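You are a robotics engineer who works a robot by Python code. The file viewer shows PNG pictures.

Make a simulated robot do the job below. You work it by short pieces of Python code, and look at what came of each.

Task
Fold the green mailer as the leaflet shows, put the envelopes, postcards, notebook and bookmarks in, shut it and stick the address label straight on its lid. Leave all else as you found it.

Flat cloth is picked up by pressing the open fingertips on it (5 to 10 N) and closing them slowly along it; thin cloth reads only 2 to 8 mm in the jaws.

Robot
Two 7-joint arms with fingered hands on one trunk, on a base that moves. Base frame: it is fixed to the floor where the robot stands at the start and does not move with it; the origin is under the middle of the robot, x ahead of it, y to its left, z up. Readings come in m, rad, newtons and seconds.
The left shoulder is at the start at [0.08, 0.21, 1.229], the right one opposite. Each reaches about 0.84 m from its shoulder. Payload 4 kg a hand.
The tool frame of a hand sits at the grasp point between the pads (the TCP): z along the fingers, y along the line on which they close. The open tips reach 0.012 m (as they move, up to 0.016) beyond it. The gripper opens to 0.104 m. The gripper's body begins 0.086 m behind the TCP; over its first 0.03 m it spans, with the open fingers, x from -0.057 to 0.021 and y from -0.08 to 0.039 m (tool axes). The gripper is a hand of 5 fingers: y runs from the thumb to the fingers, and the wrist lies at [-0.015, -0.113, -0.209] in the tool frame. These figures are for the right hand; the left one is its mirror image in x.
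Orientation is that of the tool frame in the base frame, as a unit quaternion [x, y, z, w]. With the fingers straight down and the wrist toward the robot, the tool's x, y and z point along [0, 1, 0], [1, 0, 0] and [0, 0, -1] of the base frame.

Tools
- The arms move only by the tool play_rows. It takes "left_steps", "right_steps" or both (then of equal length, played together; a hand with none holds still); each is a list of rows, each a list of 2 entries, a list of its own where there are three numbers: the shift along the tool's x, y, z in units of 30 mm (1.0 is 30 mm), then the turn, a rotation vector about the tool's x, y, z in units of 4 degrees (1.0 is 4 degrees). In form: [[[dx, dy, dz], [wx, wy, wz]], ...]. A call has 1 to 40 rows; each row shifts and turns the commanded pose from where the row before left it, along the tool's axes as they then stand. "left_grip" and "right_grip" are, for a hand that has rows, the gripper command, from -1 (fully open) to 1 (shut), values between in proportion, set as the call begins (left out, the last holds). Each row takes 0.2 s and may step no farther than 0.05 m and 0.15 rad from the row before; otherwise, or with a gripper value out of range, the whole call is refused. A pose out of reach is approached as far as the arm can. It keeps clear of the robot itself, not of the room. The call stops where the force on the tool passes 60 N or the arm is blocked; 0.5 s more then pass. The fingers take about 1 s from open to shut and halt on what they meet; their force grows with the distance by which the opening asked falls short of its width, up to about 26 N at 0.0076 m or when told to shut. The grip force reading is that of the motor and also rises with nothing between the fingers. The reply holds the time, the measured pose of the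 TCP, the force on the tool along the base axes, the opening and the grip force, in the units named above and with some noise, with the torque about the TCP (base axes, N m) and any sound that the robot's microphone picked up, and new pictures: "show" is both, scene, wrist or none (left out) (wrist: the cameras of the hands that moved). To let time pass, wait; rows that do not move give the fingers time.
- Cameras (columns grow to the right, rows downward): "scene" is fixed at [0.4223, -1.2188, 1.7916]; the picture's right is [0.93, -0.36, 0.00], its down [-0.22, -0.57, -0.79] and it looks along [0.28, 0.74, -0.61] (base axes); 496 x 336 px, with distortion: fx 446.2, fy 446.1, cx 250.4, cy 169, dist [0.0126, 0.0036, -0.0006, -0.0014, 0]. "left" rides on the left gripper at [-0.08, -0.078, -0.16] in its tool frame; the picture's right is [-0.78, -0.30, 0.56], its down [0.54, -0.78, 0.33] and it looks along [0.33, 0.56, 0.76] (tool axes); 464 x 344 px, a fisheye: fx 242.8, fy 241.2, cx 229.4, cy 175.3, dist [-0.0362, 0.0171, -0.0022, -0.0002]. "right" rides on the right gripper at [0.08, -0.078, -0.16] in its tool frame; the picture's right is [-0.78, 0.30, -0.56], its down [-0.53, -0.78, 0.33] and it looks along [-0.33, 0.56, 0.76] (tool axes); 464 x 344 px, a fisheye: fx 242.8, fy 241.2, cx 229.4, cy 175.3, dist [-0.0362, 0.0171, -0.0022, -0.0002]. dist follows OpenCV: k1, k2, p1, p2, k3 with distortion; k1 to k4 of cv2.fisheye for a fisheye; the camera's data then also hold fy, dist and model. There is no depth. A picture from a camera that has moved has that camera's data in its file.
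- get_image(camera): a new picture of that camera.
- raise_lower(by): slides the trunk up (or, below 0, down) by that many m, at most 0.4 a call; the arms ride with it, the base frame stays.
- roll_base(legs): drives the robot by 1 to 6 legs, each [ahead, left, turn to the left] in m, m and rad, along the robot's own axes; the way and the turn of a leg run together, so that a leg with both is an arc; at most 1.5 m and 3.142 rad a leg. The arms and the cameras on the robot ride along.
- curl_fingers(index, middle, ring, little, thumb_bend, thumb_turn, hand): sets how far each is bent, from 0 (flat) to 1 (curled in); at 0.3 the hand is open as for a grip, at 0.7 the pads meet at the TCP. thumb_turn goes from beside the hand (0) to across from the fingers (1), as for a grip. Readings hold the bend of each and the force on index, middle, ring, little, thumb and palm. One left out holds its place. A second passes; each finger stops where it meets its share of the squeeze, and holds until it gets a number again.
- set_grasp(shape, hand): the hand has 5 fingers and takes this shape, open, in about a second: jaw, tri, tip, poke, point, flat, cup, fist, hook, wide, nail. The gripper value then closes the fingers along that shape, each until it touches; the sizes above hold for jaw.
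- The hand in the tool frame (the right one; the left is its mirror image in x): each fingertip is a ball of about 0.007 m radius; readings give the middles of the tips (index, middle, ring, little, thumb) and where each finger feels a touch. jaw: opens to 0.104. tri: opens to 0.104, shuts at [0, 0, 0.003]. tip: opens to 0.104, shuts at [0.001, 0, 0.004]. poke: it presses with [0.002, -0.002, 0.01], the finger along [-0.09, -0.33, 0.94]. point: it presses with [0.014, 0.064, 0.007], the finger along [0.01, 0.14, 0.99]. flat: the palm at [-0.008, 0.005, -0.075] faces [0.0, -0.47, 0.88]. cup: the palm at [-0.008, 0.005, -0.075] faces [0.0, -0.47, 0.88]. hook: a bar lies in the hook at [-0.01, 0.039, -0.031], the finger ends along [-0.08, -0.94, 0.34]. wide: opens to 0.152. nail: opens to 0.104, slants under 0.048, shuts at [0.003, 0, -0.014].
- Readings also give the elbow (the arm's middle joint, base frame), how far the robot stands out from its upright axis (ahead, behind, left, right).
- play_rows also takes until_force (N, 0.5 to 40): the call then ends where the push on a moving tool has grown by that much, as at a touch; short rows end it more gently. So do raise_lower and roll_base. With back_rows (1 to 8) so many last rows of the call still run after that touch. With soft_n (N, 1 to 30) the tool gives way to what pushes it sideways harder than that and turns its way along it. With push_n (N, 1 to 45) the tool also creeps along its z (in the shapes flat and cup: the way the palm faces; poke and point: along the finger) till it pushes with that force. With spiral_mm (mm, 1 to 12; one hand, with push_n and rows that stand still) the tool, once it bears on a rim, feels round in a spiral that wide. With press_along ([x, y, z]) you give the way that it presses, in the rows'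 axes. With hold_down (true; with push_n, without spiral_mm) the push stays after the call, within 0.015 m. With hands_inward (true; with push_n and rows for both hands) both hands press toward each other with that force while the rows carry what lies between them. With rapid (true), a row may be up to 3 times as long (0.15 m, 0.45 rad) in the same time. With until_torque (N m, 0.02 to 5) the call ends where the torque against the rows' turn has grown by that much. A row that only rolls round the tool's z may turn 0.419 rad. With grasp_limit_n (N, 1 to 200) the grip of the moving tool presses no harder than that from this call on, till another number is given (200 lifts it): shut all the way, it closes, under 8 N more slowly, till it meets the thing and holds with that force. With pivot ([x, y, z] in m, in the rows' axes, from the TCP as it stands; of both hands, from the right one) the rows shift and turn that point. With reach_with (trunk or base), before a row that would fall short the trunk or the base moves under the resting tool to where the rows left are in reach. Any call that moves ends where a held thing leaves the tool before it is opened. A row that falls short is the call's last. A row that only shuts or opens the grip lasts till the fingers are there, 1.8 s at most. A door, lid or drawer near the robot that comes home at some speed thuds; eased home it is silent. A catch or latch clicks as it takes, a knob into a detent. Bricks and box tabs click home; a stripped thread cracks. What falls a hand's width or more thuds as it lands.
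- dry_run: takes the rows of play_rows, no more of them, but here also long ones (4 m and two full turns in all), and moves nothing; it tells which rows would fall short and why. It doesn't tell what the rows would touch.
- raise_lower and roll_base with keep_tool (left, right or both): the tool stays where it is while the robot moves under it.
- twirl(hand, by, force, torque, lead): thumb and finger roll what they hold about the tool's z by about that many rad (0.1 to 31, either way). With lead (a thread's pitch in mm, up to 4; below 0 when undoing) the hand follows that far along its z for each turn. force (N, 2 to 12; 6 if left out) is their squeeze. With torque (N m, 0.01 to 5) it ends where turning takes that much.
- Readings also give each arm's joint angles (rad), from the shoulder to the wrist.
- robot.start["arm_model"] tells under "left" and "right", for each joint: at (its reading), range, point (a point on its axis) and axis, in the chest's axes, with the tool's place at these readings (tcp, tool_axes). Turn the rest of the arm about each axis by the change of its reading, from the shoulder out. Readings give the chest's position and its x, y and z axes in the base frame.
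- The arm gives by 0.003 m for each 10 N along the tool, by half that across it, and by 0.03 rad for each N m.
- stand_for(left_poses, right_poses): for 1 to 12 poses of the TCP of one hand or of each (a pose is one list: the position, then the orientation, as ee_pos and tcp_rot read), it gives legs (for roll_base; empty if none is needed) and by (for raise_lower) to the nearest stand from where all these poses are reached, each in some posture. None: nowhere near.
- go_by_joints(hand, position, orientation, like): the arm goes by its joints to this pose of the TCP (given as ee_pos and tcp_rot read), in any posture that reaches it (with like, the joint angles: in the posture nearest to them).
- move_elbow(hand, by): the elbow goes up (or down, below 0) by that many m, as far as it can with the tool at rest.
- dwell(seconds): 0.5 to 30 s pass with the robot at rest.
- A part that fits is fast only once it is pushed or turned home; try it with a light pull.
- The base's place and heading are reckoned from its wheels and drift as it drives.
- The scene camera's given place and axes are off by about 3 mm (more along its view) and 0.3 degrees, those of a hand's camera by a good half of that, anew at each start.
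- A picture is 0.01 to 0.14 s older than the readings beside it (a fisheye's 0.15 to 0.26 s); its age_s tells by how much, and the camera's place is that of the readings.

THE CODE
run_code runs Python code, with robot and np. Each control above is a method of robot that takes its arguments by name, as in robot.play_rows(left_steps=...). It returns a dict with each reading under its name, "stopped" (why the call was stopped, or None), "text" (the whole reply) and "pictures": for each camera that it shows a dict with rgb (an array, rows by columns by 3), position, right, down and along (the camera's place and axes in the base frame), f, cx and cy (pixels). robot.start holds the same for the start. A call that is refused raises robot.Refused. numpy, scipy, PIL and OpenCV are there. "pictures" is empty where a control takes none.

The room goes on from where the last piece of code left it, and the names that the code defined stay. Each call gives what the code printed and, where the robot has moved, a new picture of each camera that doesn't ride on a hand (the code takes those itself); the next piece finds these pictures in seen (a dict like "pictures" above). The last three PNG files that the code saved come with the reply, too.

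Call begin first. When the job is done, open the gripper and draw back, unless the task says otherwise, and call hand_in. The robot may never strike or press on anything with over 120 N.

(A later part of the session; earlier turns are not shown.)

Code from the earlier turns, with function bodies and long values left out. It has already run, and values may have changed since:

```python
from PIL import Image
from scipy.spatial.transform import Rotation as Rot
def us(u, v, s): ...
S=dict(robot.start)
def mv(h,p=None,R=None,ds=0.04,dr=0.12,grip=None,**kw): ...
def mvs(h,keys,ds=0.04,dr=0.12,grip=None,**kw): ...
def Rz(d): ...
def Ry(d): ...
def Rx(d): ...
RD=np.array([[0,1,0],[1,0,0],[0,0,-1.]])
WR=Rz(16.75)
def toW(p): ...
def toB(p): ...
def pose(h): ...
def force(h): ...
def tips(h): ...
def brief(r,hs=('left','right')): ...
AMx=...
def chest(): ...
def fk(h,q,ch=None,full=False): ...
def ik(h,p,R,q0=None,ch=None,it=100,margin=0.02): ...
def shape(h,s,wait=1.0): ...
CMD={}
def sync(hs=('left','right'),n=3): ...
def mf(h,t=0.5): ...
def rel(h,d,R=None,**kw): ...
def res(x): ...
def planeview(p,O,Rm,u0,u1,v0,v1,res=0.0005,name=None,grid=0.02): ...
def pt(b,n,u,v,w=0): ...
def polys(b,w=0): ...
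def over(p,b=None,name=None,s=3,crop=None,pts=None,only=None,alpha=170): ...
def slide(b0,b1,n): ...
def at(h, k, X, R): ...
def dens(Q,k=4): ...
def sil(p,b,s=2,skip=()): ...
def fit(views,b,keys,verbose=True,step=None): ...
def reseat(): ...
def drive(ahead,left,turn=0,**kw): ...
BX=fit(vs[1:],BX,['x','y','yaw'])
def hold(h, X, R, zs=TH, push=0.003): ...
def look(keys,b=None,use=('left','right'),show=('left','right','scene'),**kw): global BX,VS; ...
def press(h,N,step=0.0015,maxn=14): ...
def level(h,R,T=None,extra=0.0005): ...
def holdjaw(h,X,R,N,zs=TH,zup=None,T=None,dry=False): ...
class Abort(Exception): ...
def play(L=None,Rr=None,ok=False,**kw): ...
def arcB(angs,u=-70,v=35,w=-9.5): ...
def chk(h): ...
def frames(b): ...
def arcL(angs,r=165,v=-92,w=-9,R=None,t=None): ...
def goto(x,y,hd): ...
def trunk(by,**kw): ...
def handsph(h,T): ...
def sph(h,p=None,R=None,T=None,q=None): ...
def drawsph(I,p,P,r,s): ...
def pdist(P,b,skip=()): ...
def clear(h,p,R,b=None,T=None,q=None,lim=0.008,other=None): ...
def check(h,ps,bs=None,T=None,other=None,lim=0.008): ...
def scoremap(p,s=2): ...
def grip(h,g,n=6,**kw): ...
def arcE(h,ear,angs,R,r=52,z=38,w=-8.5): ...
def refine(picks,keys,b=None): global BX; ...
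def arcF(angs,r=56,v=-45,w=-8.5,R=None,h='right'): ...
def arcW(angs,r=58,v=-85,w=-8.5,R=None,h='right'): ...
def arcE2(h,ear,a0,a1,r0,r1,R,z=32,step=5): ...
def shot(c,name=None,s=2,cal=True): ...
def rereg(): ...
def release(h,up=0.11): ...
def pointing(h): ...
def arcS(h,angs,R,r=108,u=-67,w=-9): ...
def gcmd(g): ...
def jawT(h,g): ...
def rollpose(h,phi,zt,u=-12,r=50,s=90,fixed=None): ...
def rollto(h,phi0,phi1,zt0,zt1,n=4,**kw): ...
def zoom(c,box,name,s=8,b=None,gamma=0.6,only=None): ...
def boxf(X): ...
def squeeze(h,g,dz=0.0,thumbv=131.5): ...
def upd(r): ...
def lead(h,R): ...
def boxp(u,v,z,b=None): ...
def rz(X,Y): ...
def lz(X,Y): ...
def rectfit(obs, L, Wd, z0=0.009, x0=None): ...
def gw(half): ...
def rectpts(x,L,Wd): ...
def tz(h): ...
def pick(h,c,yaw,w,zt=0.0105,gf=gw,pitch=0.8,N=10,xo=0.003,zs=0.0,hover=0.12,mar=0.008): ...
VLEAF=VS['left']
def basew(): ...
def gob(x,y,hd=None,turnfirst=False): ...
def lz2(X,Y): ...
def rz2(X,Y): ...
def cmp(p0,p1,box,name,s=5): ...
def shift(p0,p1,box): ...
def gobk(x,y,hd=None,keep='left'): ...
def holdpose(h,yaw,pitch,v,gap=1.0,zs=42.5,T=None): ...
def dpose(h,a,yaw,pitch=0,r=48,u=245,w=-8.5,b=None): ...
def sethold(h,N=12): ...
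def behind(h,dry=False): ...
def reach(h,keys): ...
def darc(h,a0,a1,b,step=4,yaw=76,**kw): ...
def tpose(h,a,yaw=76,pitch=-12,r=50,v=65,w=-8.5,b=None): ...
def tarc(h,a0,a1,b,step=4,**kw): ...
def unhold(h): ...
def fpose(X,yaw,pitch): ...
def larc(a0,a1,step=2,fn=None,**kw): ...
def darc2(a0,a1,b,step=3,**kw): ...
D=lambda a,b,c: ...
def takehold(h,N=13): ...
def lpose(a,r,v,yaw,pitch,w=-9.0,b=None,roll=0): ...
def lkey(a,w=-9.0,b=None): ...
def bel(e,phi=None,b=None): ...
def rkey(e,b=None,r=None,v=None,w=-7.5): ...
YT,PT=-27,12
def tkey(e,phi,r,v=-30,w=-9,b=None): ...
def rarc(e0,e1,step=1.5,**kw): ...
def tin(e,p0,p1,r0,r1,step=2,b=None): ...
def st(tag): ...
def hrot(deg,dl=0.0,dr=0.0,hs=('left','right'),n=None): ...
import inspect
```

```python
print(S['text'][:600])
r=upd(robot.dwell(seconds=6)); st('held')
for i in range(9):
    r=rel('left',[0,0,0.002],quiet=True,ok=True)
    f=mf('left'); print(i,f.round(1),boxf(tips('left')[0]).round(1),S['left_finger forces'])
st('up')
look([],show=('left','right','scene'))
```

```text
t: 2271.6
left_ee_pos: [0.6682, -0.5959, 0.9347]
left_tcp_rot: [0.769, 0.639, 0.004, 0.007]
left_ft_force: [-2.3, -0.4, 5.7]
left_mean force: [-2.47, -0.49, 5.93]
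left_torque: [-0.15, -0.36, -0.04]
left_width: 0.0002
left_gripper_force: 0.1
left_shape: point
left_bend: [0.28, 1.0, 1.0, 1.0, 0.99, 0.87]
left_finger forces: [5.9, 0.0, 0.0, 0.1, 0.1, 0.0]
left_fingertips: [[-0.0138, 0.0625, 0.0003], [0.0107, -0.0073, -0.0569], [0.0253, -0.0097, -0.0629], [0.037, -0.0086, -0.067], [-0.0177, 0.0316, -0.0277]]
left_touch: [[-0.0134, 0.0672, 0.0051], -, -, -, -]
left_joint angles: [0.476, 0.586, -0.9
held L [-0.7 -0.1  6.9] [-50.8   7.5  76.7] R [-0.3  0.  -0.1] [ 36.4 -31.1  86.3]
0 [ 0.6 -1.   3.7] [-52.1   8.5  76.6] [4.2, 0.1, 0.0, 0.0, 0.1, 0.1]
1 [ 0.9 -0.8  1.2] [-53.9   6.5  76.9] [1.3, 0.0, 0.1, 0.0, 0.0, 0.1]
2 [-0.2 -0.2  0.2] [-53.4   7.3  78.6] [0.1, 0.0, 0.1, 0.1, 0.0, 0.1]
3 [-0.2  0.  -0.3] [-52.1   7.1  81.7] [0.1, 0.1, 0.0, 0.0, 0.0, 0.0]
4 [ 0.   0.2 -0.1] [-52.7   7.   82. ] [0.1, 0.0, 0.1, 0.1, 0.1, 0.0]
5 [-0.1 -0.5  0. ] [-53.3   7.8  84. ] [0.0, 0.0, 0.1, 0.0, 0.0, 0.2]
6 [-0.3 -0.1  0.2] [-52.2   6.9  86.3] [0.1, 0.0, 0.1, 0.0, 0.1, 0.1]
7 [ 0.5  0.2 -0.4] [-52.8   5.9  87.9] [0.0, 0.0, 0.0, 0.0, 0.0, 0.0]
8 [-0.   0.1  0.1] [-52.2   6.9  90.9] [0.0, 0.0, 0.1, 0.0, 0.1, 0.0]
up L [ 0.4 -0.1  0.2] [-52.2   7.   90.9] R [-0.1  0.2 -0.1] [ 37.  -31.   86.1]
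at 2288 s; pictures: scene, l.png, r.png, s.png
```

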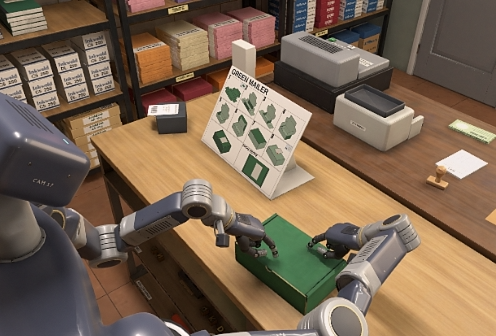

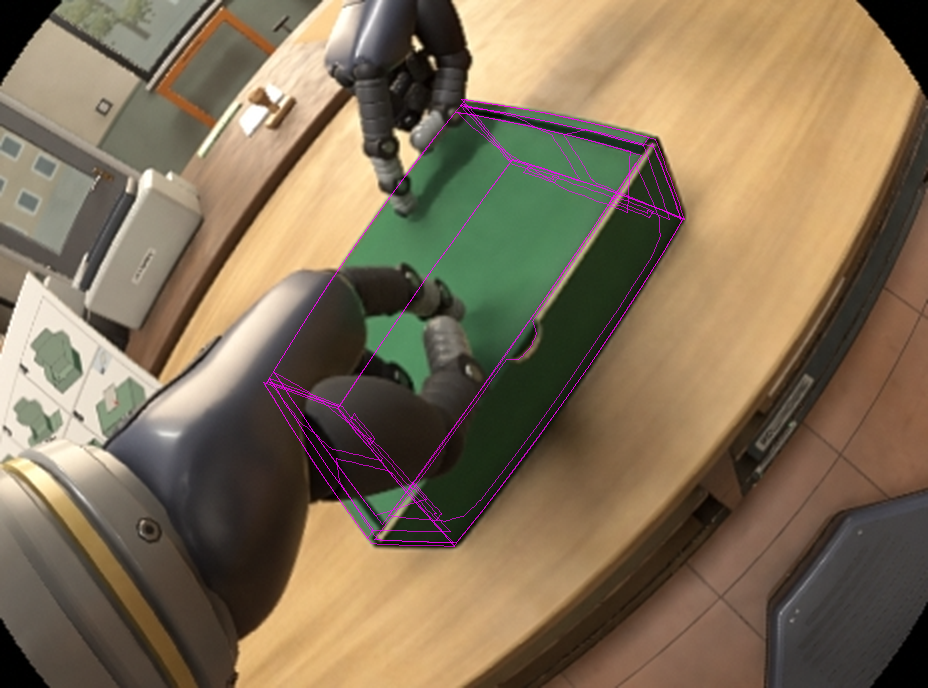

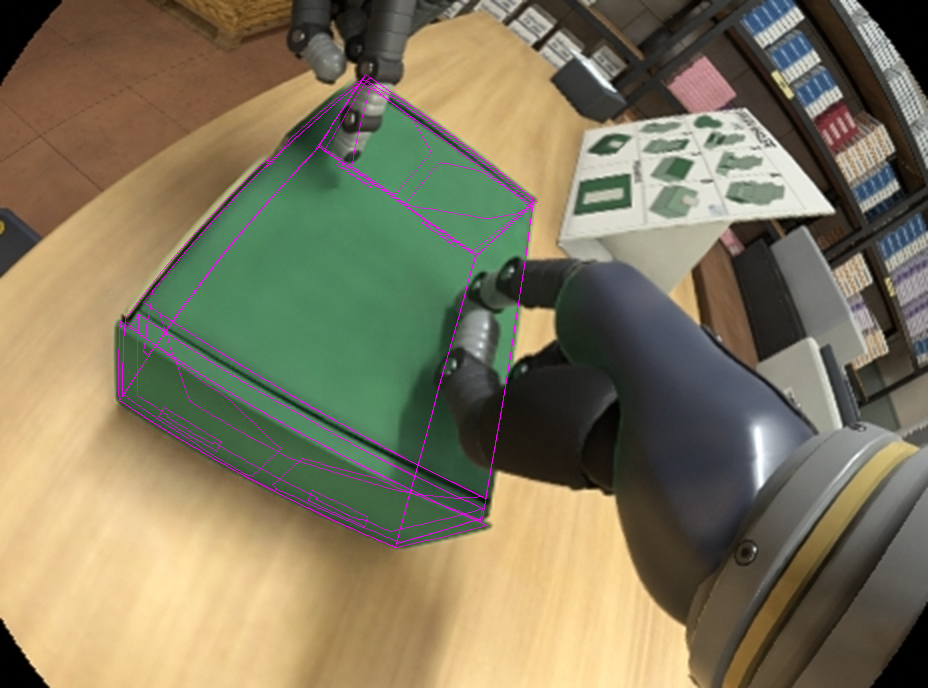

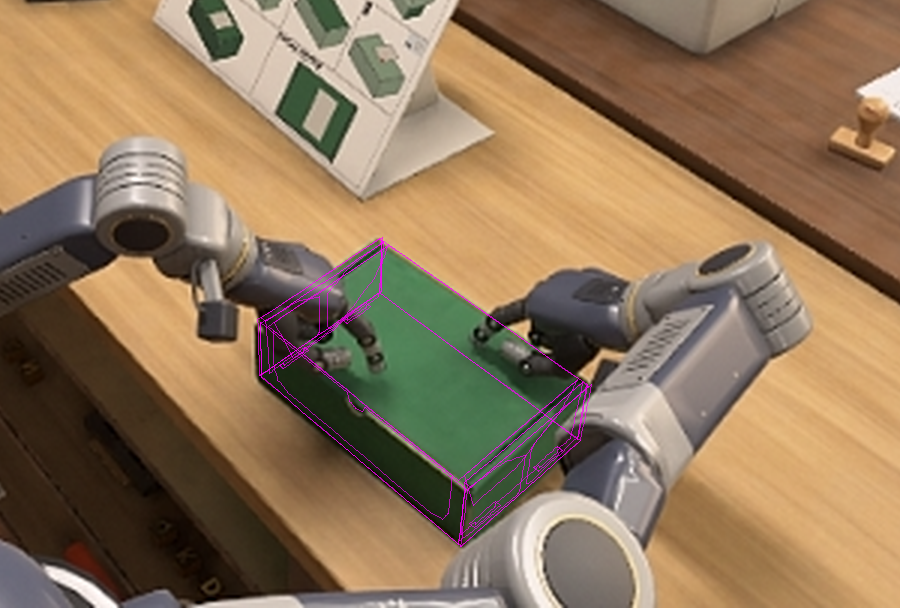

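```python
for h in ('right','left'):
    k=[(CMD[h][0]+[0,0,0.10],CMD[h][1])]
    if reach(h,k): mvs(h,k,ds=0.02,quiet=True)
    print(h,pose(h)[0],toW(S[h+'_elbow']),S[h+'_joint angles'])
r=upd(robot.dwell(seconds=3))
VS={c:shot(c,c[0]+'.png') for c in ('left','right')}
VS['scene']=shot('scene',False)
print(basew(),chest()[0],S['stands out'])
VLEAF and Image.open('leaf2.png').save('leafx.png')
```

```text
right [ 0.1786 -0.191   0.1747] [-0.1118 -0.3949  0.3323] [0.229, 1.473, -1.159, 0.463, 1.93, -1.499, -1.375]
left [ 0.0277 -0.0478  0.1908] [-0.1465  0.2027  0.1749] [0.321, 0.923, -0.789, 1.894, 0.595, -1.81, 0.424]
(array([-0.4602, -0.0773]), np.float64(-3.2854918144256544)) [-0.4555 -0.0769  0.3684] [0.705, 0.27, 0.365, 0.363]
at 2295 s; pictures: scene, l.png, r.png, leafx.png
```

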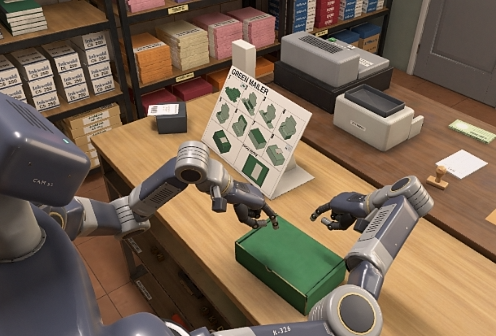

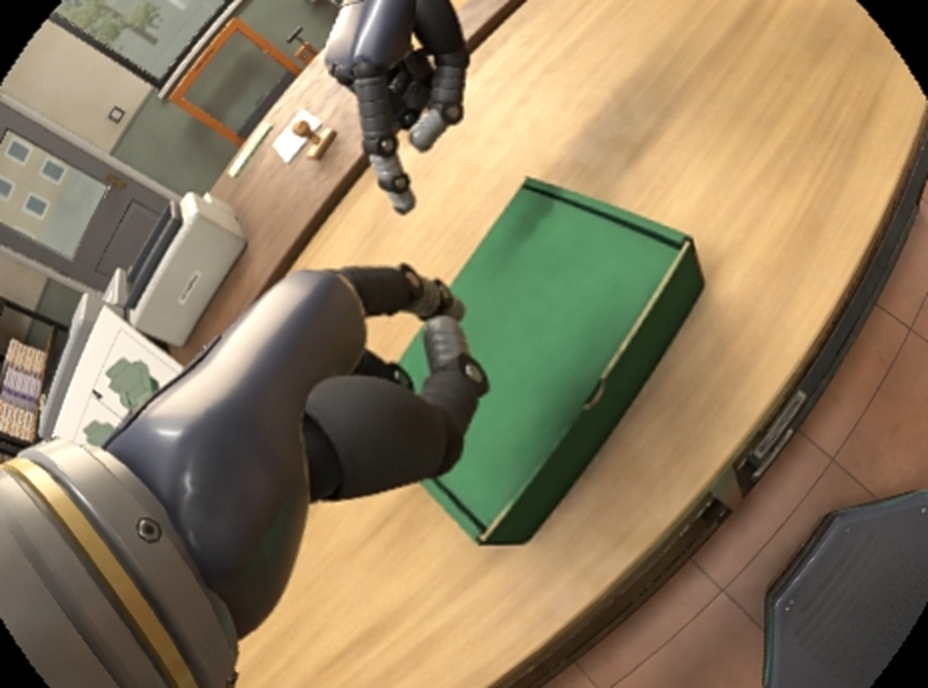

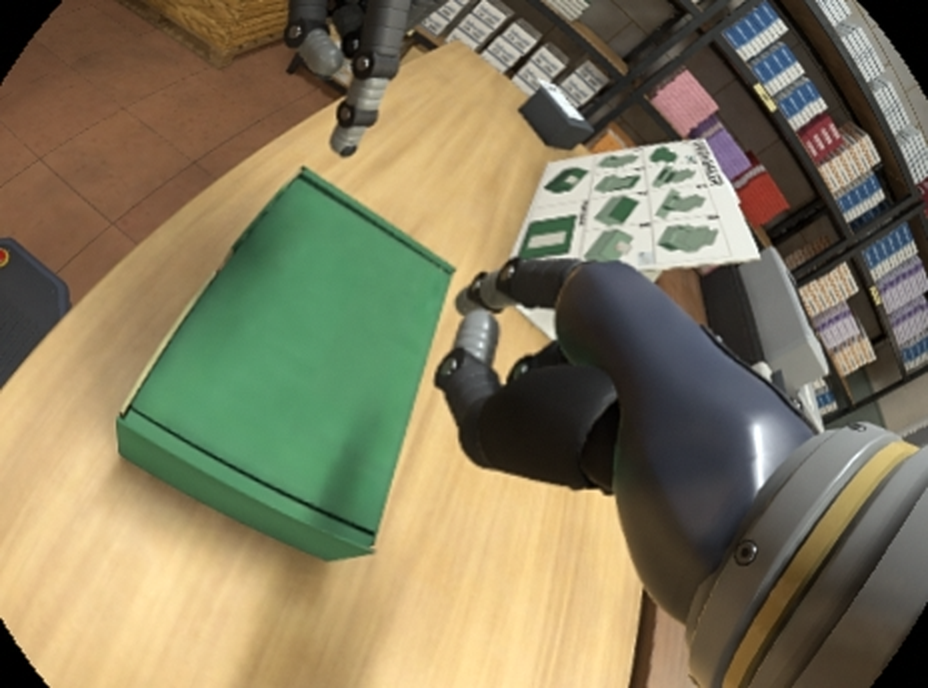

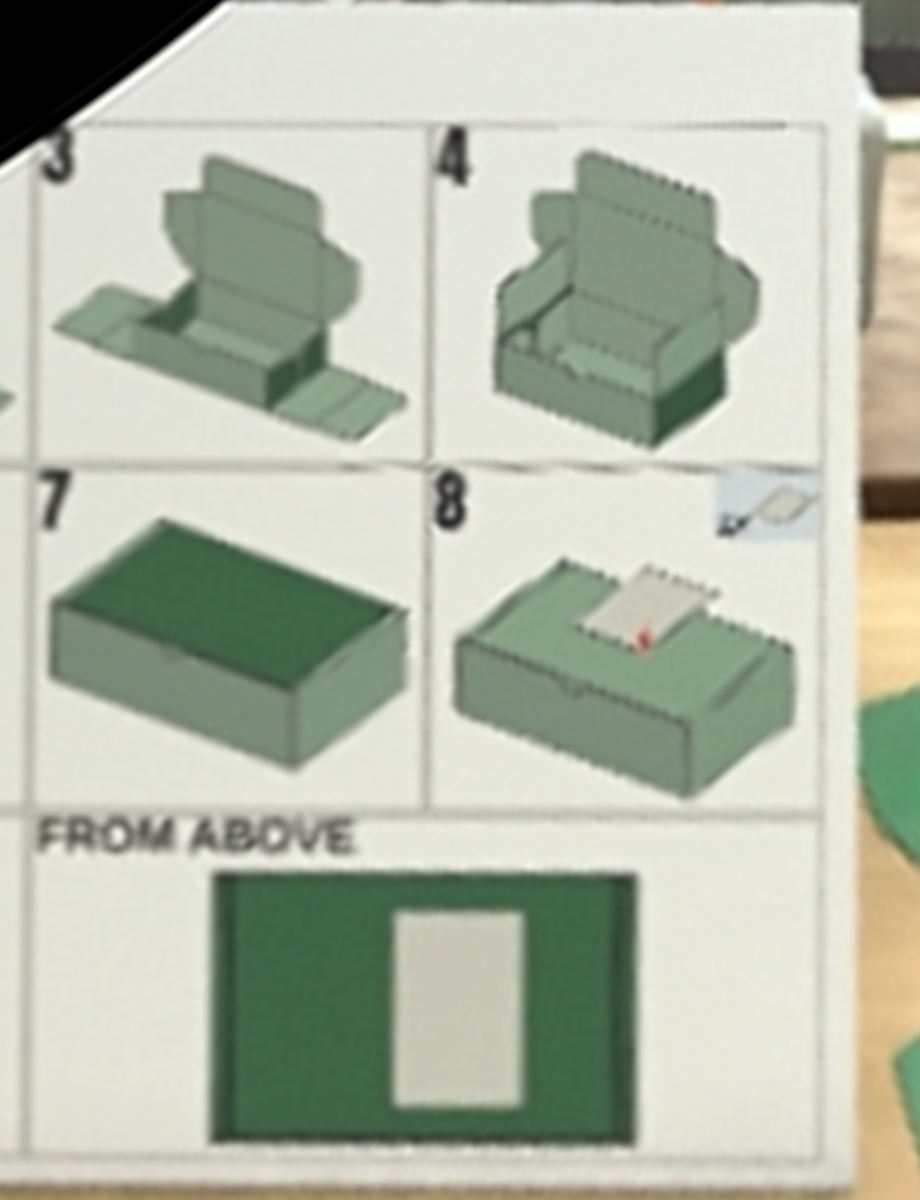

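```python
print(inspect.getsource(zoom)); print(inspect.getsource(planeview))
print(type(VLEAF), VLEAF.keys() if isinstance(VLEAF,dict) else '')
I=Image.open('leaf2.png').crop((680,450,840,570)).resize((960,720),Image.BICUBIC); I.save('a.png')
Image.open('leaf1.png').save('b.png')
```

```text
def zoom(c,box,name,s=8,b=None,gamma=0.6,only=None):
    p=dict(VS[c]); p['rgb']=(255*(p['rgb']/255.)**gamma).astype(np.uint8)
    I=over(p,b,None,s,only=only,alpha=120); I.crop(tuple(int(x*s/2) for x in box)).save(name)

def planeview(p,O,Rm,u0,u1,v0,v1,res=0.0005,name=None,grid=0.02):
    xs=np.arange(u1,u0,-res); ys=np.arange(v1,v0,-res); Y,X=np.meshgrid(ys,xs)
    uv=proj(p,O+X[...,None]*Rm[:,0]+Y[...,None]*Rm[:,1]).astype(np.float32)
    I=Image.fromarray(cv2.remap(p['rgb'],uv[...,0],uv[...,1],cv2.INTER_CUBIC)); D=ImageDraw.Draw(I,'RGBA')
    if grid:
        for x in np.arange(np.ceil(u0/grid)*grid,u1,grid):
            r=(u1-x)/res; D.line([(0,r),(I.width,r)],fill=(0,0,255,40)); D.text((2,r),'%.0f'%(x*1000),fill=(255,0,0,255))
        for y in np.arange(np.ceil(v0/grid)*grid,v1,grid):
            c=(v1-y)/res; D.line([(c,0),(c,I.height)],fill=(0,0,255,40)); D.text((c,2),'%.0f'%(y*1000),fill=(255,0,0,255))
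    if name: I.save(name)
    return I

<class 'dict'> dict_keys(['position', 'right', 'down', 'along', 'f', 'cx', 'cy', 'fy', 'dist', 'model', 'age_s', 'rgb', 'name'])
at 2295 s; pictures: a.png, b.png
```

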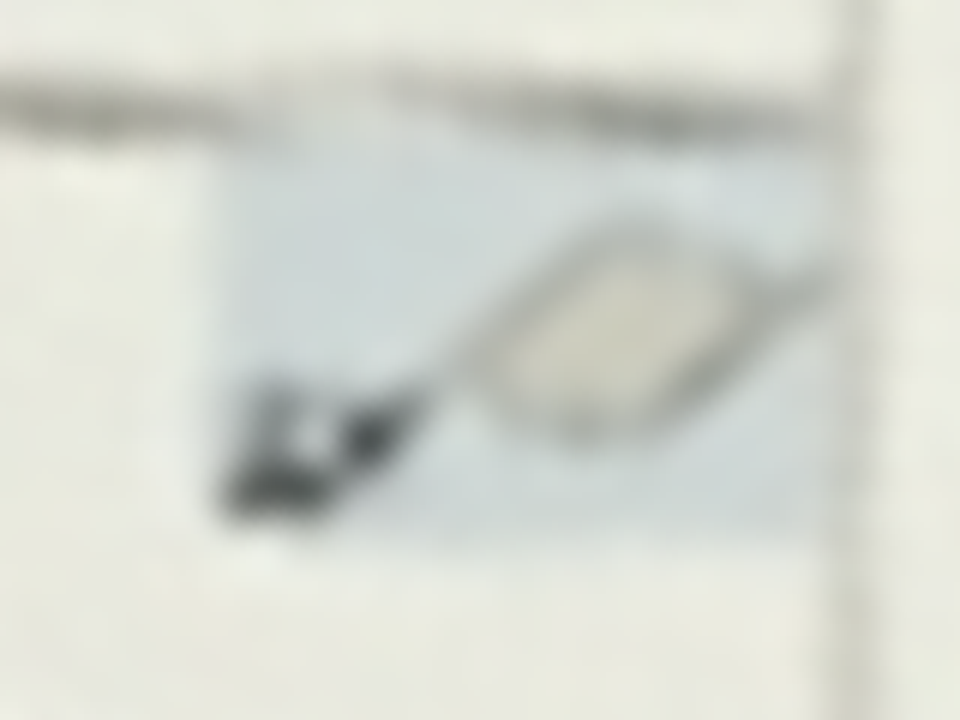

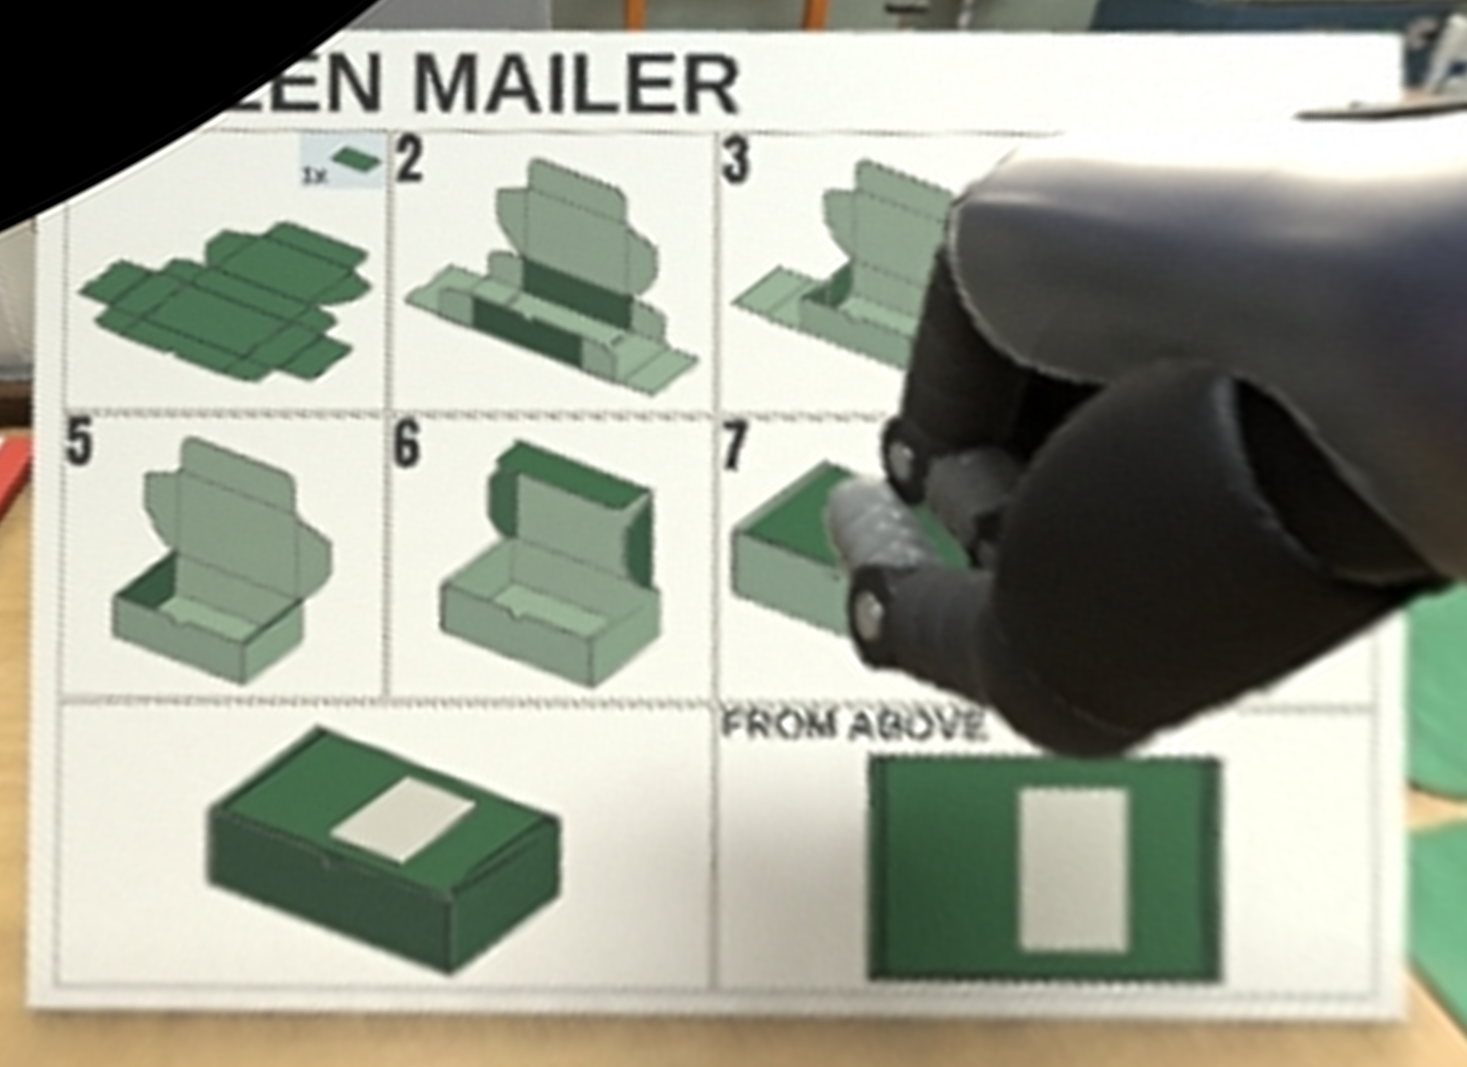

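```python
def RU(psi,pitch=0,roll=0):
    # underhand: tool z along heading psi, pitched down by pitch, tool y down
    R0=np.array([[0,-1,0],[0,0,-1],[1,0,0]],float).T
    return Rz(psi)@Ry(pitch)@Rx(roll)@R0
print(RU(0),np.linalg.det(RU(0)))
def chs(x,y,hd,z): return (np.array([x,y,z]),Rz(hd))
def sols(h,p,R,ch,n=40):
    rng=np.random.default_rng(0); rg=AMx[h]['rg']; out=[]
    for i in range(n):
        q,e=ik(h,p,R,rng.uniform(rg[:,0],rg[:,1]),ch,it=60)
        if e<1e-3:
            m=np.minimum(q-rg[:,0],rg[:,1]-q).min(); el=fk(h,q,ch,True)[2][3]
            out.append((m,q,el))
    out.sort(key=lambda a:-a[0]); return out
np.set_printoptions(precision=3,suppress=True,linewidth=160)
for tag,p,R,ch in (('pick',np.array([0.28,0.76,0.073]),RU(-37),chs(-0.38,0.72,-10,0.40)),('place',boxp(-47,-20,99),RU(-1.3,15),chs(-0.50,-0.20,-3,0.40))):
    o=sols('left',p,R,ch); print(tag,len(o))
    for m,q,el in o[:12]: print('  %.2f'%m,q,el)
print(S['left_joint angles'])
```

```text
[[ 0.  0.  1.]
 [-1.  0.  0.]
 [ 0. -1.  0.]] 1.0
pick 29
  0.86 [-0.739  0.656  1.302  1.412  0.195 -1.144  1.974] [-0.173  0.761  0.16 ]
  0.68 [-0.726  1.14   1.882  1.411 -0.17  -1.15   1.442] [-0.112  0.687  0.281]
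  0.47 [ 0.905  0.952 -1.679  1.411 -2.391  0.482  0.269] [-0.098  1.093  0.228]
  0.46 [ 0.876  0.664 -1.315  1.411 -2.407  0.681 -0.12 ] [-0.142  1.046  0.161]
  0.44 [-0.624  1.351  2.123  1.412 -0.335 -1.092  1.192] [-0.074  0.691  0.346]
  0.43 [ 0.832  0.587 -1.183  1.411 -2.431  0.735 -0.213] [-0.152  1.026  0.146]
  0.42 [-0.612  1.37   2.147  1.412 -0.35  -1.084  1.168] [-0.07   0.693  0.352]
  0.40 [-0.604  1.381  2.162  1.411 -0.36  -1.079  1.153] [-0.068  0.694  0.355]
  0.39 [ 0.393  0.369 -0.443  1.412  0.581 -0.913  2.609] [-0.18   0.942  0.114]
  0.34 [ 0.574  0.414 -0.708  1.411 -2.519  0.866 -0.444] [-0.174  0.968  0.12 ]
  0.32 [-0.558  1.443  2.244  1.412 -0.41  -1.051  1.073] [-0.056  0.703  0.375]
  0.31 [ 0.562  0.41  -0.689  1.411  0.62  -0.87   2.69 ] [-0.174  0.966  0.119]
place 28
  0.71 [ 0.577  1.065 -1.634  1.659  0.446 -1.297 -1.919] [-0.194  0.156  0.256]
  0.59 [ 0.479  1.455 -1.979  1.658  0.683 -1.079 -1.554] [-0.148  0.147  0.374]
  0.58 [ 0.43   0.58  -1.064  1.659  0.082 -1.429 -2.408] [-0.273  0.08   0.144]
  0.56 [ 0.399  0.553 -1.008  1.659  0.057 -1.431 -2.44 ] [-0.278  0.073  0.139]
  0.41 [-1.248  0.901  1.482  1.659  2.449  1.067 -0.35 ] [-0.369 -0.224  0.213]
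  0.39 [-1.242  0.858  1.439  1.659  2.47   1.094 -0.313] [-0.369 -0.216  0.202]
  0.39 [-1.047  1.646  2.177  1.659  2.284  0.492 -1.131] [-0.292 -0.267  0.435]
  0.38 [ 0.366  1.656 -2.189  1.659 -2.357  0.925  1.791] [-0.134  0.114  0.438]
  0.37 [ 0.361  1.663 -2.197  1.659 -2.354  0.919  1.798] [-0.134  0.113  0.44 ]
  0.35 [-1.022  1.68   2.218  1.659 -0.841 -0.46   1.948] [-0.285 -0.262  0.445]
  0.35 [-1.021  1.682  2.22   1.659 -0.841 -0.458  1.945] [-0.285 -0.262  0.446]
  0.27 [-0.973  1.739  2.295  1.659 -0.799 -0.404  1.824] [-0.273 -0.252  0.464]
[0.321, 0.923, -0.791, 1.894, 0.595, -1.81, 0.424]
at 2295 s; pictures: none, as the robot has not moved
```

```python
kR=[(np.array([0.15,-0.25,0.24]),CMD['right'][1]),(np.array([0.02,-0.33,0.26]),Rz(30)@Ry(-15)@RD)]
kL=[(np.array([0.02,0.0,0.26]),CMD['left'][1]),(np.array([0.04,0.12,0.30]),Rz(-5)@Ry(-20)@RD)]
print(reach('right',kR),reach('left',kL))
mvs('right',kR,quiet=True); mvs('left',kL,quiet=True)
shape('left','jaw')
for h in ('left','right'): print(h,pose(h)[0],toW(S[h+'_elbow']),S[h+'_joint angles'])
P=np.array([0.10,0.12,0.28]); R=RU(-3.3,10)
q,e=ik('left',P,R,[0.43,0.7,-1.1,1.66,0.1,-1.43,-2.3]); print(q,e,fk('left',q,None,True)[2])
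print(chest()[0])
```

```text
True True
left [0.04  0.119 0.299] [-0.203  0.341  0.234] [0.909, 1.148, -0.812, 2.164, 0.757, -1.71, 0.628]
right [ 0.019 -0.329  0.26 ] [-0.35  -0.587  0.332] [1.312, 1.468, -1.239, 1.922, 1.576, -1.005, 0.014]
[ 0.661  0.982 -0.778  2.013  0.57  -1.874 -2.591] 2.359899733504936e-06 [[-0.368  0.129  0.44 ]
 [-0.368  0.129  0.37 ]
 [-0.306  0.171  0.32 ]
 [-0.177  0.277  0.191]
 [-0.161  0.222  0.27 ]
 [-0.087  0.116  0.428]
 [-0.039  0.113  0.377]]
[-0.456 -0.077  0.37 ]
at 2302 s; pictures: scene
```

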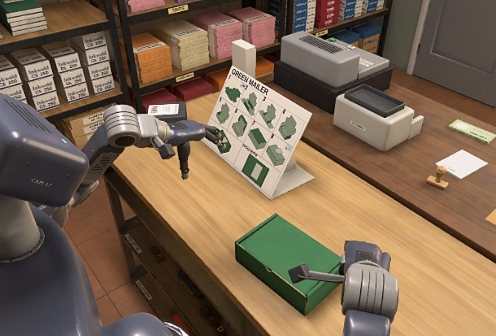

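```python
q0=np.array(S['left_joint angles']); q1=q0.copy(); q1[6]-=np.pi
pp,RR=fk('left',q1)[:2]; print(pp,RR)
P=np.array([0.05,0.12,0.33]); R=RU(-5,0)
q,e=ik('left',P,R,q1); print(q,e)
r=upd(robot.go_by_joints(hand='left',position=toB(P).tolist(),orientation=Rot.from_matrix(WR@R).as_quat().tolist(),like=q.tolist())); brief(r); sync()
print(pose('left'),S['left_joint angles'])
grip('left',0.7,n=8); print(np.array(S['left_fingertips']),S['left_width'],S['left_bend'])
VS={c:shot(c,c[0]+'.png') for c in ('left','right')}
```

```text
[0.078 0.146 0.36 ] [[-0.086  0.067  0.994]
 [-0.996 -0.011 -0.085]
 [ 0.005 -0.998  0.068]]
[ 0.863  1.125 -0.881  2.257  0.731 -1.814 -2.403] 3.2593050522521284e-05
t=2305.7 stop=None
  l p=[0.05 0.12 0.33] F=[-0.2  0.4 -0.3] w=0.1038 ff=[0.1, 0.0, 0.0, 0.0, 0.0, 0.1]
  r p=[ 0.019 -0.329  0.26 ] F=[ 0.5 -0.4 -0.3] w=0.0000 ff=[0.0, 0.1, 0.1, 0.0, 0.0, 0.0]
  extra {'stops so far': '1, the hardest at 62 N'}
(array([0.05, 0.12, 0.33]), array([[-0.084, -0.003,  0.996],
       [-0.996, -0.004, -0.084],
       [ 0.004, -1.   , -0.002]])) [1.134, 1.573, -1.176, 2.264, 1.011, -1.428, -2.07]
[[-0.006  0.015  0.004]
 [ 0.011  0.015  0.003]
 [ 0.027  0.016  0.   ]
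 [ 0.042  0.017 -0.012]
 [ 0.001 -0.016  0.004]] 0.015 [0.64, 0.64, 0.64, 0.64, 0.64, 1.0]
at 2310 s; pictures: scene, l.png, r.png
```

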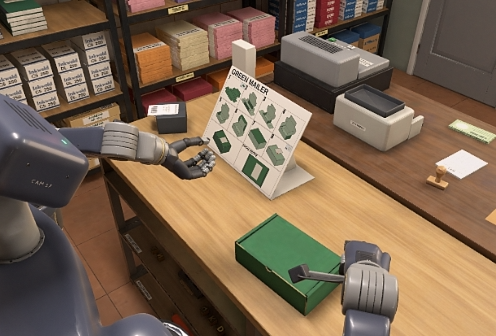

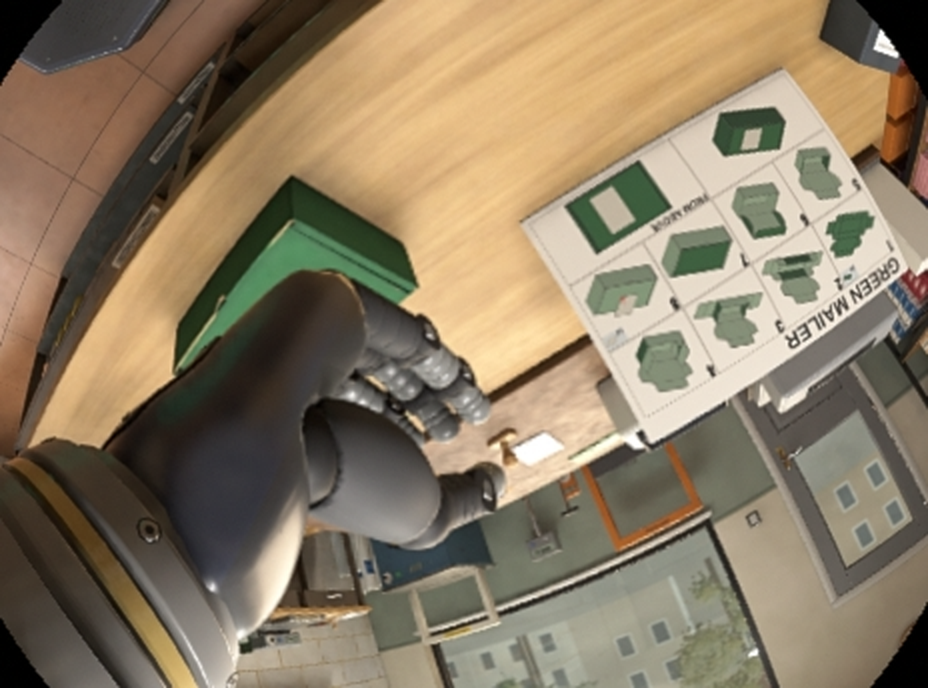

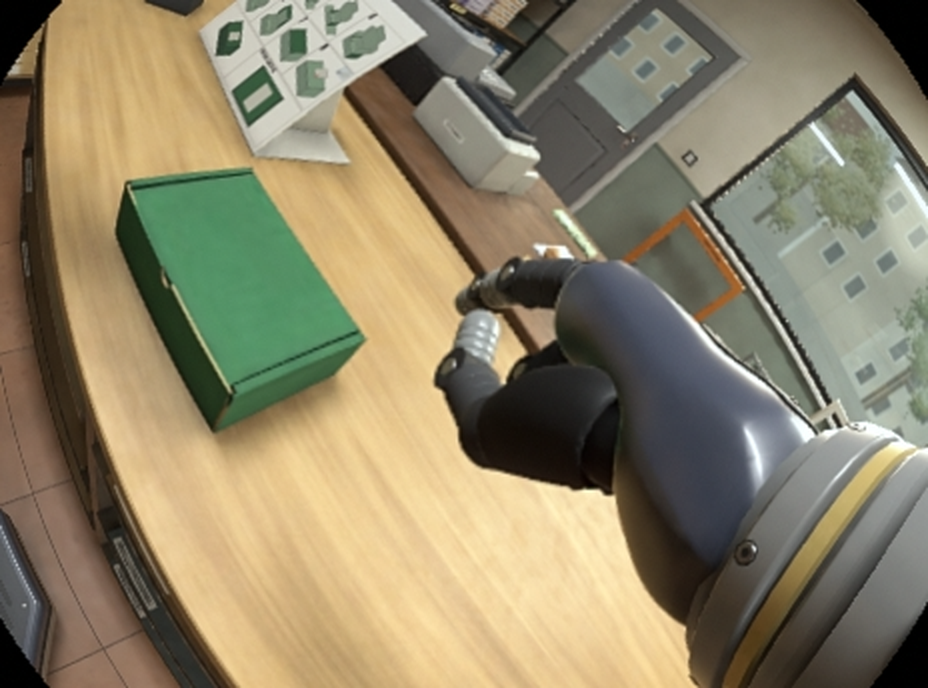

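```python
def camrel(h):
    p=shot(h,False); P,R=pose(h)
    return R.T@(p['position']-P), R.T@np.array([p['right'],p['down'],p['along']]).T
CR={h:camrel(h) for h in ('left','right')}
def campose(h,C,T,Rh,off=(-0.35,-0.1)):
    # hand pose with camera at C, target T seen at normalised offset off; minimal turn from Rh
    c,M=CR[h]; d=M@np.array([off[0],off[1],1.]); d/=np.linalg.norm(d)
    a=Rh@d; b=np.asarray(T,float)-C; b/=np.linalg.norm(b)
    ax=np.cross(a,b); ang=np.arctan2(np.linalg.norm(ax),a@b)
    R=Rot.from_rotvec(ax/np.linalg.norm(ax)*ang).as_matrix()@Rh
    return np.asarray(C,float)-R@c,R
mv('left',[0.09,0.05,0.22],RU(-2,0),quiet=True)
P,R=campose('right',np.array([0.03,-0.22,0.25]),[0.06,0.05,0.22],Rz(45)@Ry(-45)@RD); print(P,R)
q,e=ik('right',P,R); print(q,e,clear('right',P,R,q=q,other=sph('left'),lim=0.04))
```

```text
[ 0.124 -0.054  0.21 ] [[-0.985  0.173  0.017]
 [ 0.114  0.57   0.814]
 [ 0.132  0.803 -0.581]]
[ 0.312  1.025 -0.937  0.894  2.322 -1.14  -1.37 ] 2.209929503576853e-06
at 2312 s; pictures: scene
```

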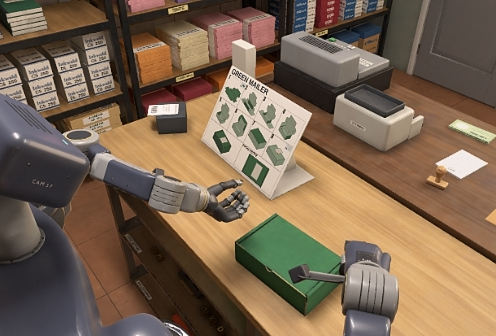

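```python
P,R=campose('right',np.array([0.03,-0.26,0.235]),[0.06,0.05,0.22],Rz(45)@Ry(-45)@RD)
k=[(P,R)]
if reach('right',k): mvs('right',k,quiet=True)
grip('left',0.85,n=6); print(np.array(S['left_fingertips']),S['left_width'])
VS={c:shot(c,False) for c in ('left','right')}
Pl,Rl=pose('left')
# plane through the left hand at tool x=+0.005: rows along -y (up), cols along z
Rm=np.array([-Rl[:,1],-Rl[:,2],Rl[:,0]]).T
planeview(VS['right'],Pl+Rl[:,0]*0.02,Rm,-0.08,0.10,-0.04,0.18,0.00025,'a.png')
Image.fromarray(VS['right']['rgb']).resize((928,688)).save('r.png')
```

```text
[[-0.006  0.011  0.004]
 [ 0.011  0.012  0.004]
 [ 0.026  0.012 -0.   ]
 [ 0.043  0.013 -0.011]
 [ 0.    -0.012  0.003]] 0.0084
at 2318 s; pictures: scene, a.png, r.png
```

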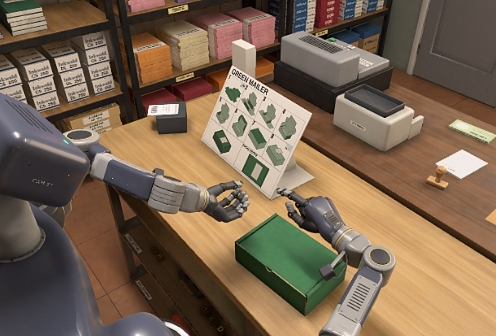

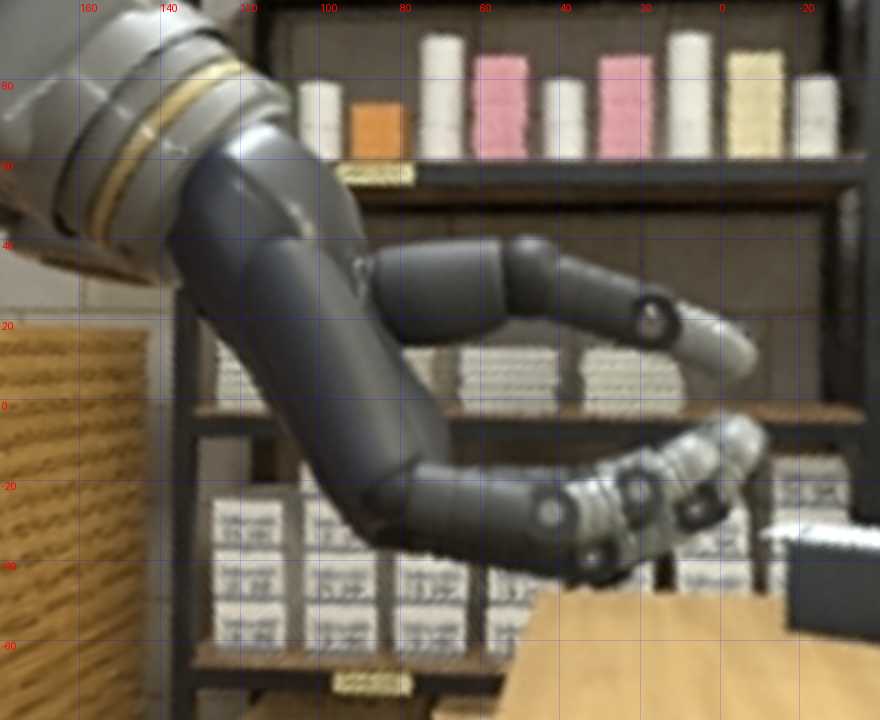

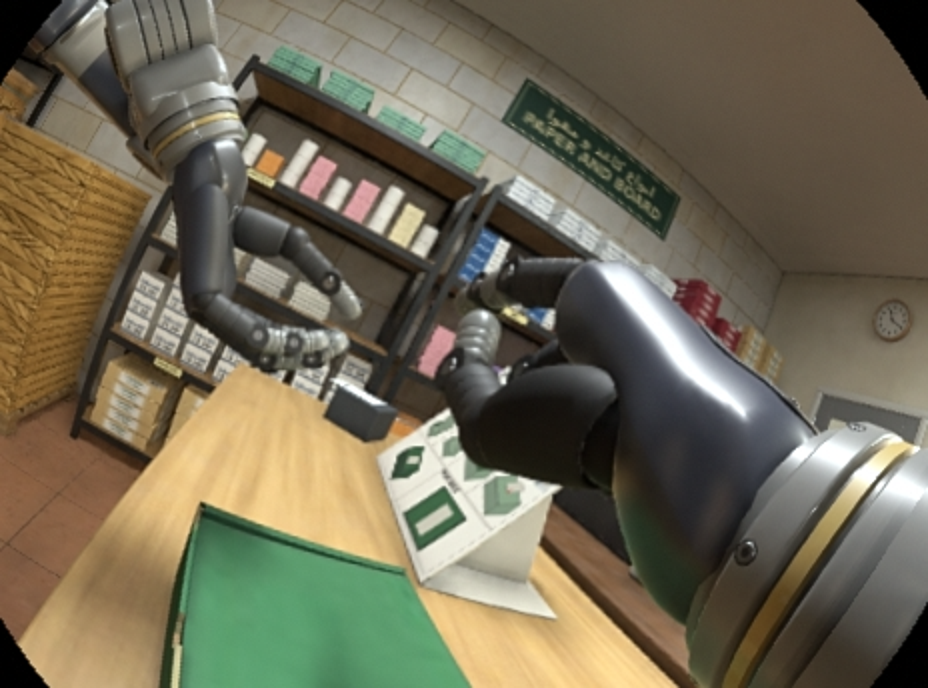

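```python
for base in [(-0.42,0.80,-15),(-0.44,0.84,-22)]:
    q,e=ik('left',np.array([0.275,0.757,0.073]),RU(-37),[0.577,1.065,-1.634,1.659,0.446,-1.297,-1.919],chs(*base,0.37)); print(base,q,e)
k=[(np.array([0.05,-0.24,0.26]),Rz(25)@Ry(-30)@RD)]
if reach('right',k): mvs('right',k,quiet=True)
mv('left',[0.06,0.09,0.25],RU(-6,5),quiet=True)
BX0=dict(BX); BASE0=basew()
gob(-0.44,0.80,-15)
VS={c:shot(c,c[0]+'.png') for c in ('left','right')}
```

```text
(-0.42, 0.8, -15) [ 0.713  1.171 -1.763  1.337  0.627 -0.482 -2.407] 3.387504049207131e-06
(-0.44, 0.84, -22) [ 0.769  1.157 -1.735  1.312  0.585 -0.513 -2.363] 0.00018158275254950786
t=2327.4 stop=None
  l p=[0.105 0.836 0.248] F=[-0.5  0.8 -0.7] w=0.0084 ff=[0.0, 0.0, 0.0, 0.0, 0.0, 0.0]
  r p=[0.026 0.513 0.258] F=[ 0.5 -0.6  0.3] w=0.0000 ff=[0.0, 0.0, 0.1, 0.1, 0.0, 0.0]
  extra {'stops so far': '1, the hardest at 62 N'}
(array([-0.435,  0.787]), np.float64(-15.947859086816848)) [-0.434  0.787  0.366] [0.574, 0.27, 0.54, 0.55]
at 2329 s; pictures: scene, l.png, r.png
```

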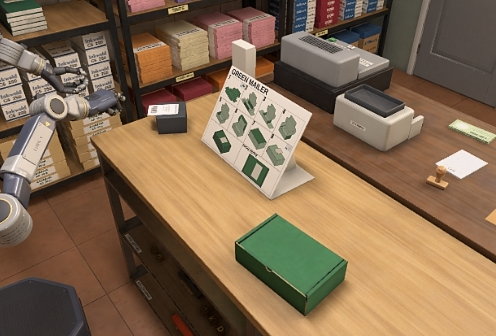

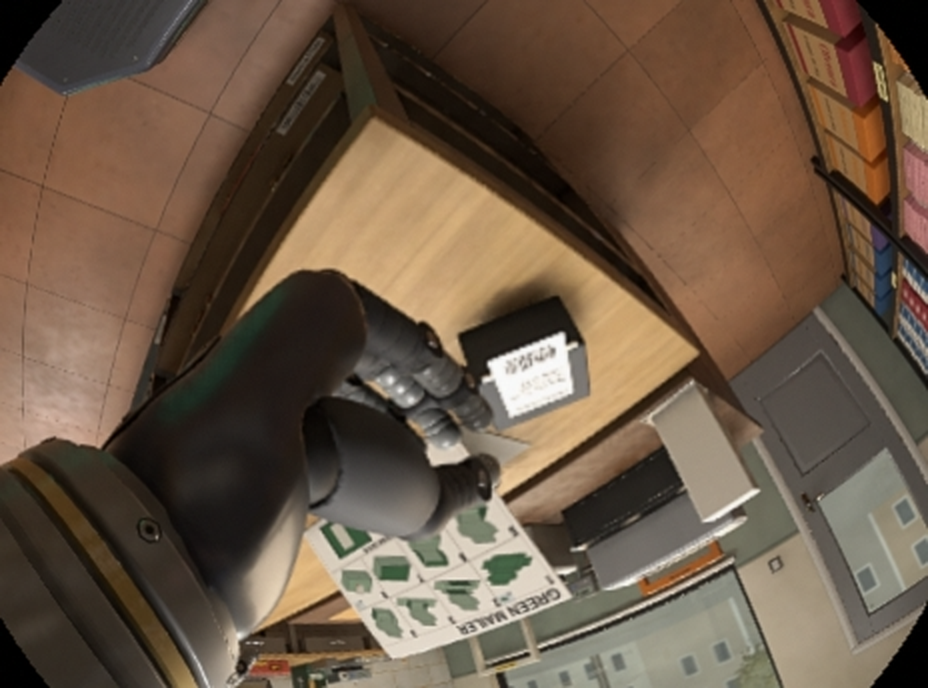

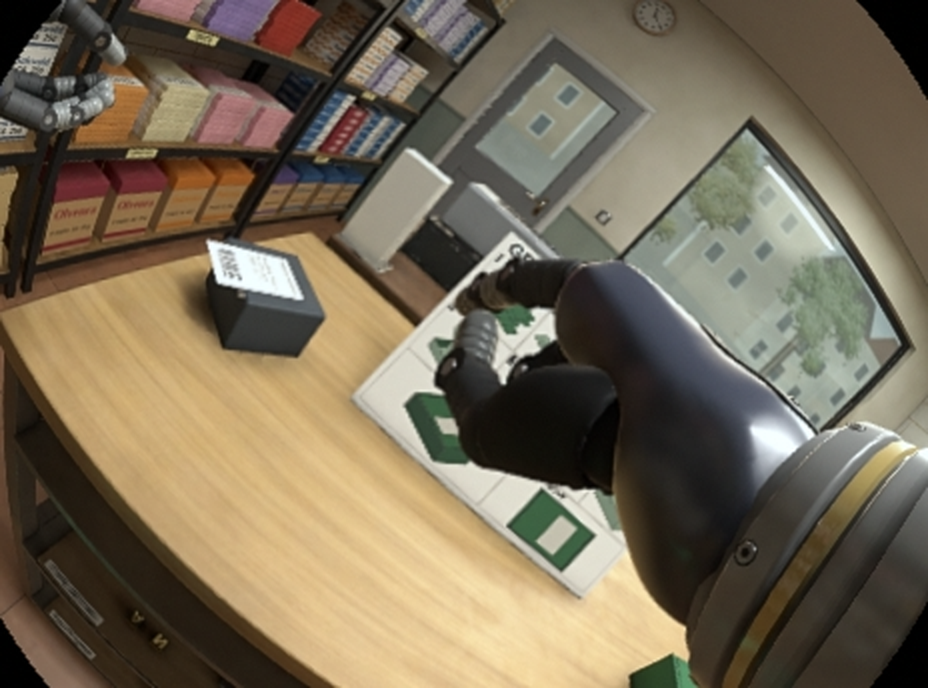

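```python
obs=[(VS['left'],us(564,332,2),0),(VS['left'],us(574,389,2),1),(VS['left'],us(510,417,2),2),(VS['left'],us(489,361,2),3),
     (VS['right'],us(207,240,2),0),(VS['right'],us(283,257,2),1),(VS['right'],us(304,300,2),2),(VS['right'],us(218,283,2),3)]
LB=rectfit(obs,0.078,0.114,z0=0.073,x0=[0.31,0.73,-37,0.073])
V1=dict(VS)
c=np.r_[LB[:2],LB[3]]; e1=Rz(LB[2])[:,0]; e2=Rz(LB[2])[:,1]
kL=[(c-e1*0.11+[0,0,0.035]-e2*0.01,RU(LB[2],0))]
P,R=campose('right',np.array([0.11,0.53,0.12]),c-e1*0.04,Rz(20)@Ry(-65)@RD,off=(-0.45,-0.1)); kR=[(P,R)]
q,e=ik('right',P,R); print(P,R,q,e,clear('right',P,R,q=q,lim=0.04), sph('right',P,R)[0].max(0))
print(reach('left',kL),reach('right',kR))
```

```text
[  0.334   0.718 -39.036   0.073] [ 0.4 -0.5  0.5  0.6  0.5 -0.4 -0.8  0.5 -0.5 -0.3  0.9  0.9 -0.3 -0.1 -0.2  0.1]
[0.29  0.596 0.088] [[-0.698  0.433  0.571]
 [ 0.716  0.403  0.57 ]
 [ 0.016  0.807 -0.591]] [-0.012  1.181 -2.337  0.055  1.028  1.03   1.077] 0.017782731135218176  [0.308 0.631 0.158]
right hand would fall short: row 9 (row 9: joint 4 at its end (1 is at the shoulder); short by 0.016 m and 0.035 rad; the last pose is in reach with the trunk moved by -0.05 m; with reach_with the robot looks for a place from which the rows are in reach)
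True False
at 2329 s; pictures: scene
```

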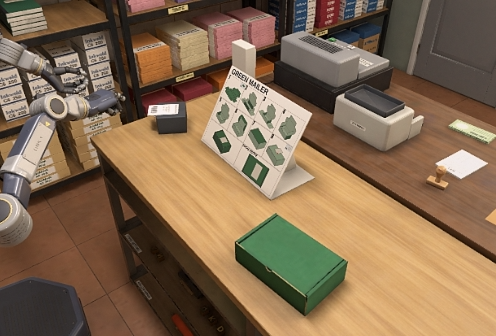

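```python
gob(-0.395,0.787)
P,R=campose('right',np.array([0.08,0.53,0.115]),c-e1*0.04,Rz(30)@Ry(-65)@RD,off=(-0.4,-0.1)); kR=[(P,R)]
q,e=ik('right',P,R); print(P,R,q,e,clear('right',P,R,q=q,lim=0.04), sph('right',P,R)[0].max(0))
if reach('left',kL): mvs('left',kL,quiet=True,grip=0.5)
if reach('right',kR): mvs('right',kR,quiet=True)
robot.dwell(seconds=0.5); sync()
VS={c_:shot(c_,c_[0]+'.png') for c_ in ('left','right')}; print(S['left_joint angles'])
```

```text
t=2330.5 stop=None
  l p=[0.145 0.834 0.249] F=[-0.1  0.  -1.1] w=0.0084 ff=[0.0, 0.0, 0.0, 0.0, 0.0, 0.1]
  r p=[0.065 0.512 0.258] F=[-0.5 -0.8  0.5] w=0.0000 ff=[0.0, 0.0, 0.1, 0.0, 0.0, 0.1]
  extra {'stops so far': '1, the hardest at 62 N'}
(array([-0.395,  0.786]), np.float64(-16.234337984382258)) [-0.394  0.787  0.368] [0.574, 0.27, 0.54, 0.55]
[0.263 0.59  0.085] [[-0.672  0.437  0.597]
 [ 0.74   0.393  0.546]
 [ 0.004  0.809 -0.588]] [ 0.283  1.283 -2.242  0.622  1.009  0.917  0.739] 0.00016845163540627704  [0.281 0.625 0.155]
[0.997, 1.237, -1.833, 1.705, 0.585, -0.572, -2.365]
at 2338 s; pictures: scene, l.png, r.png
```

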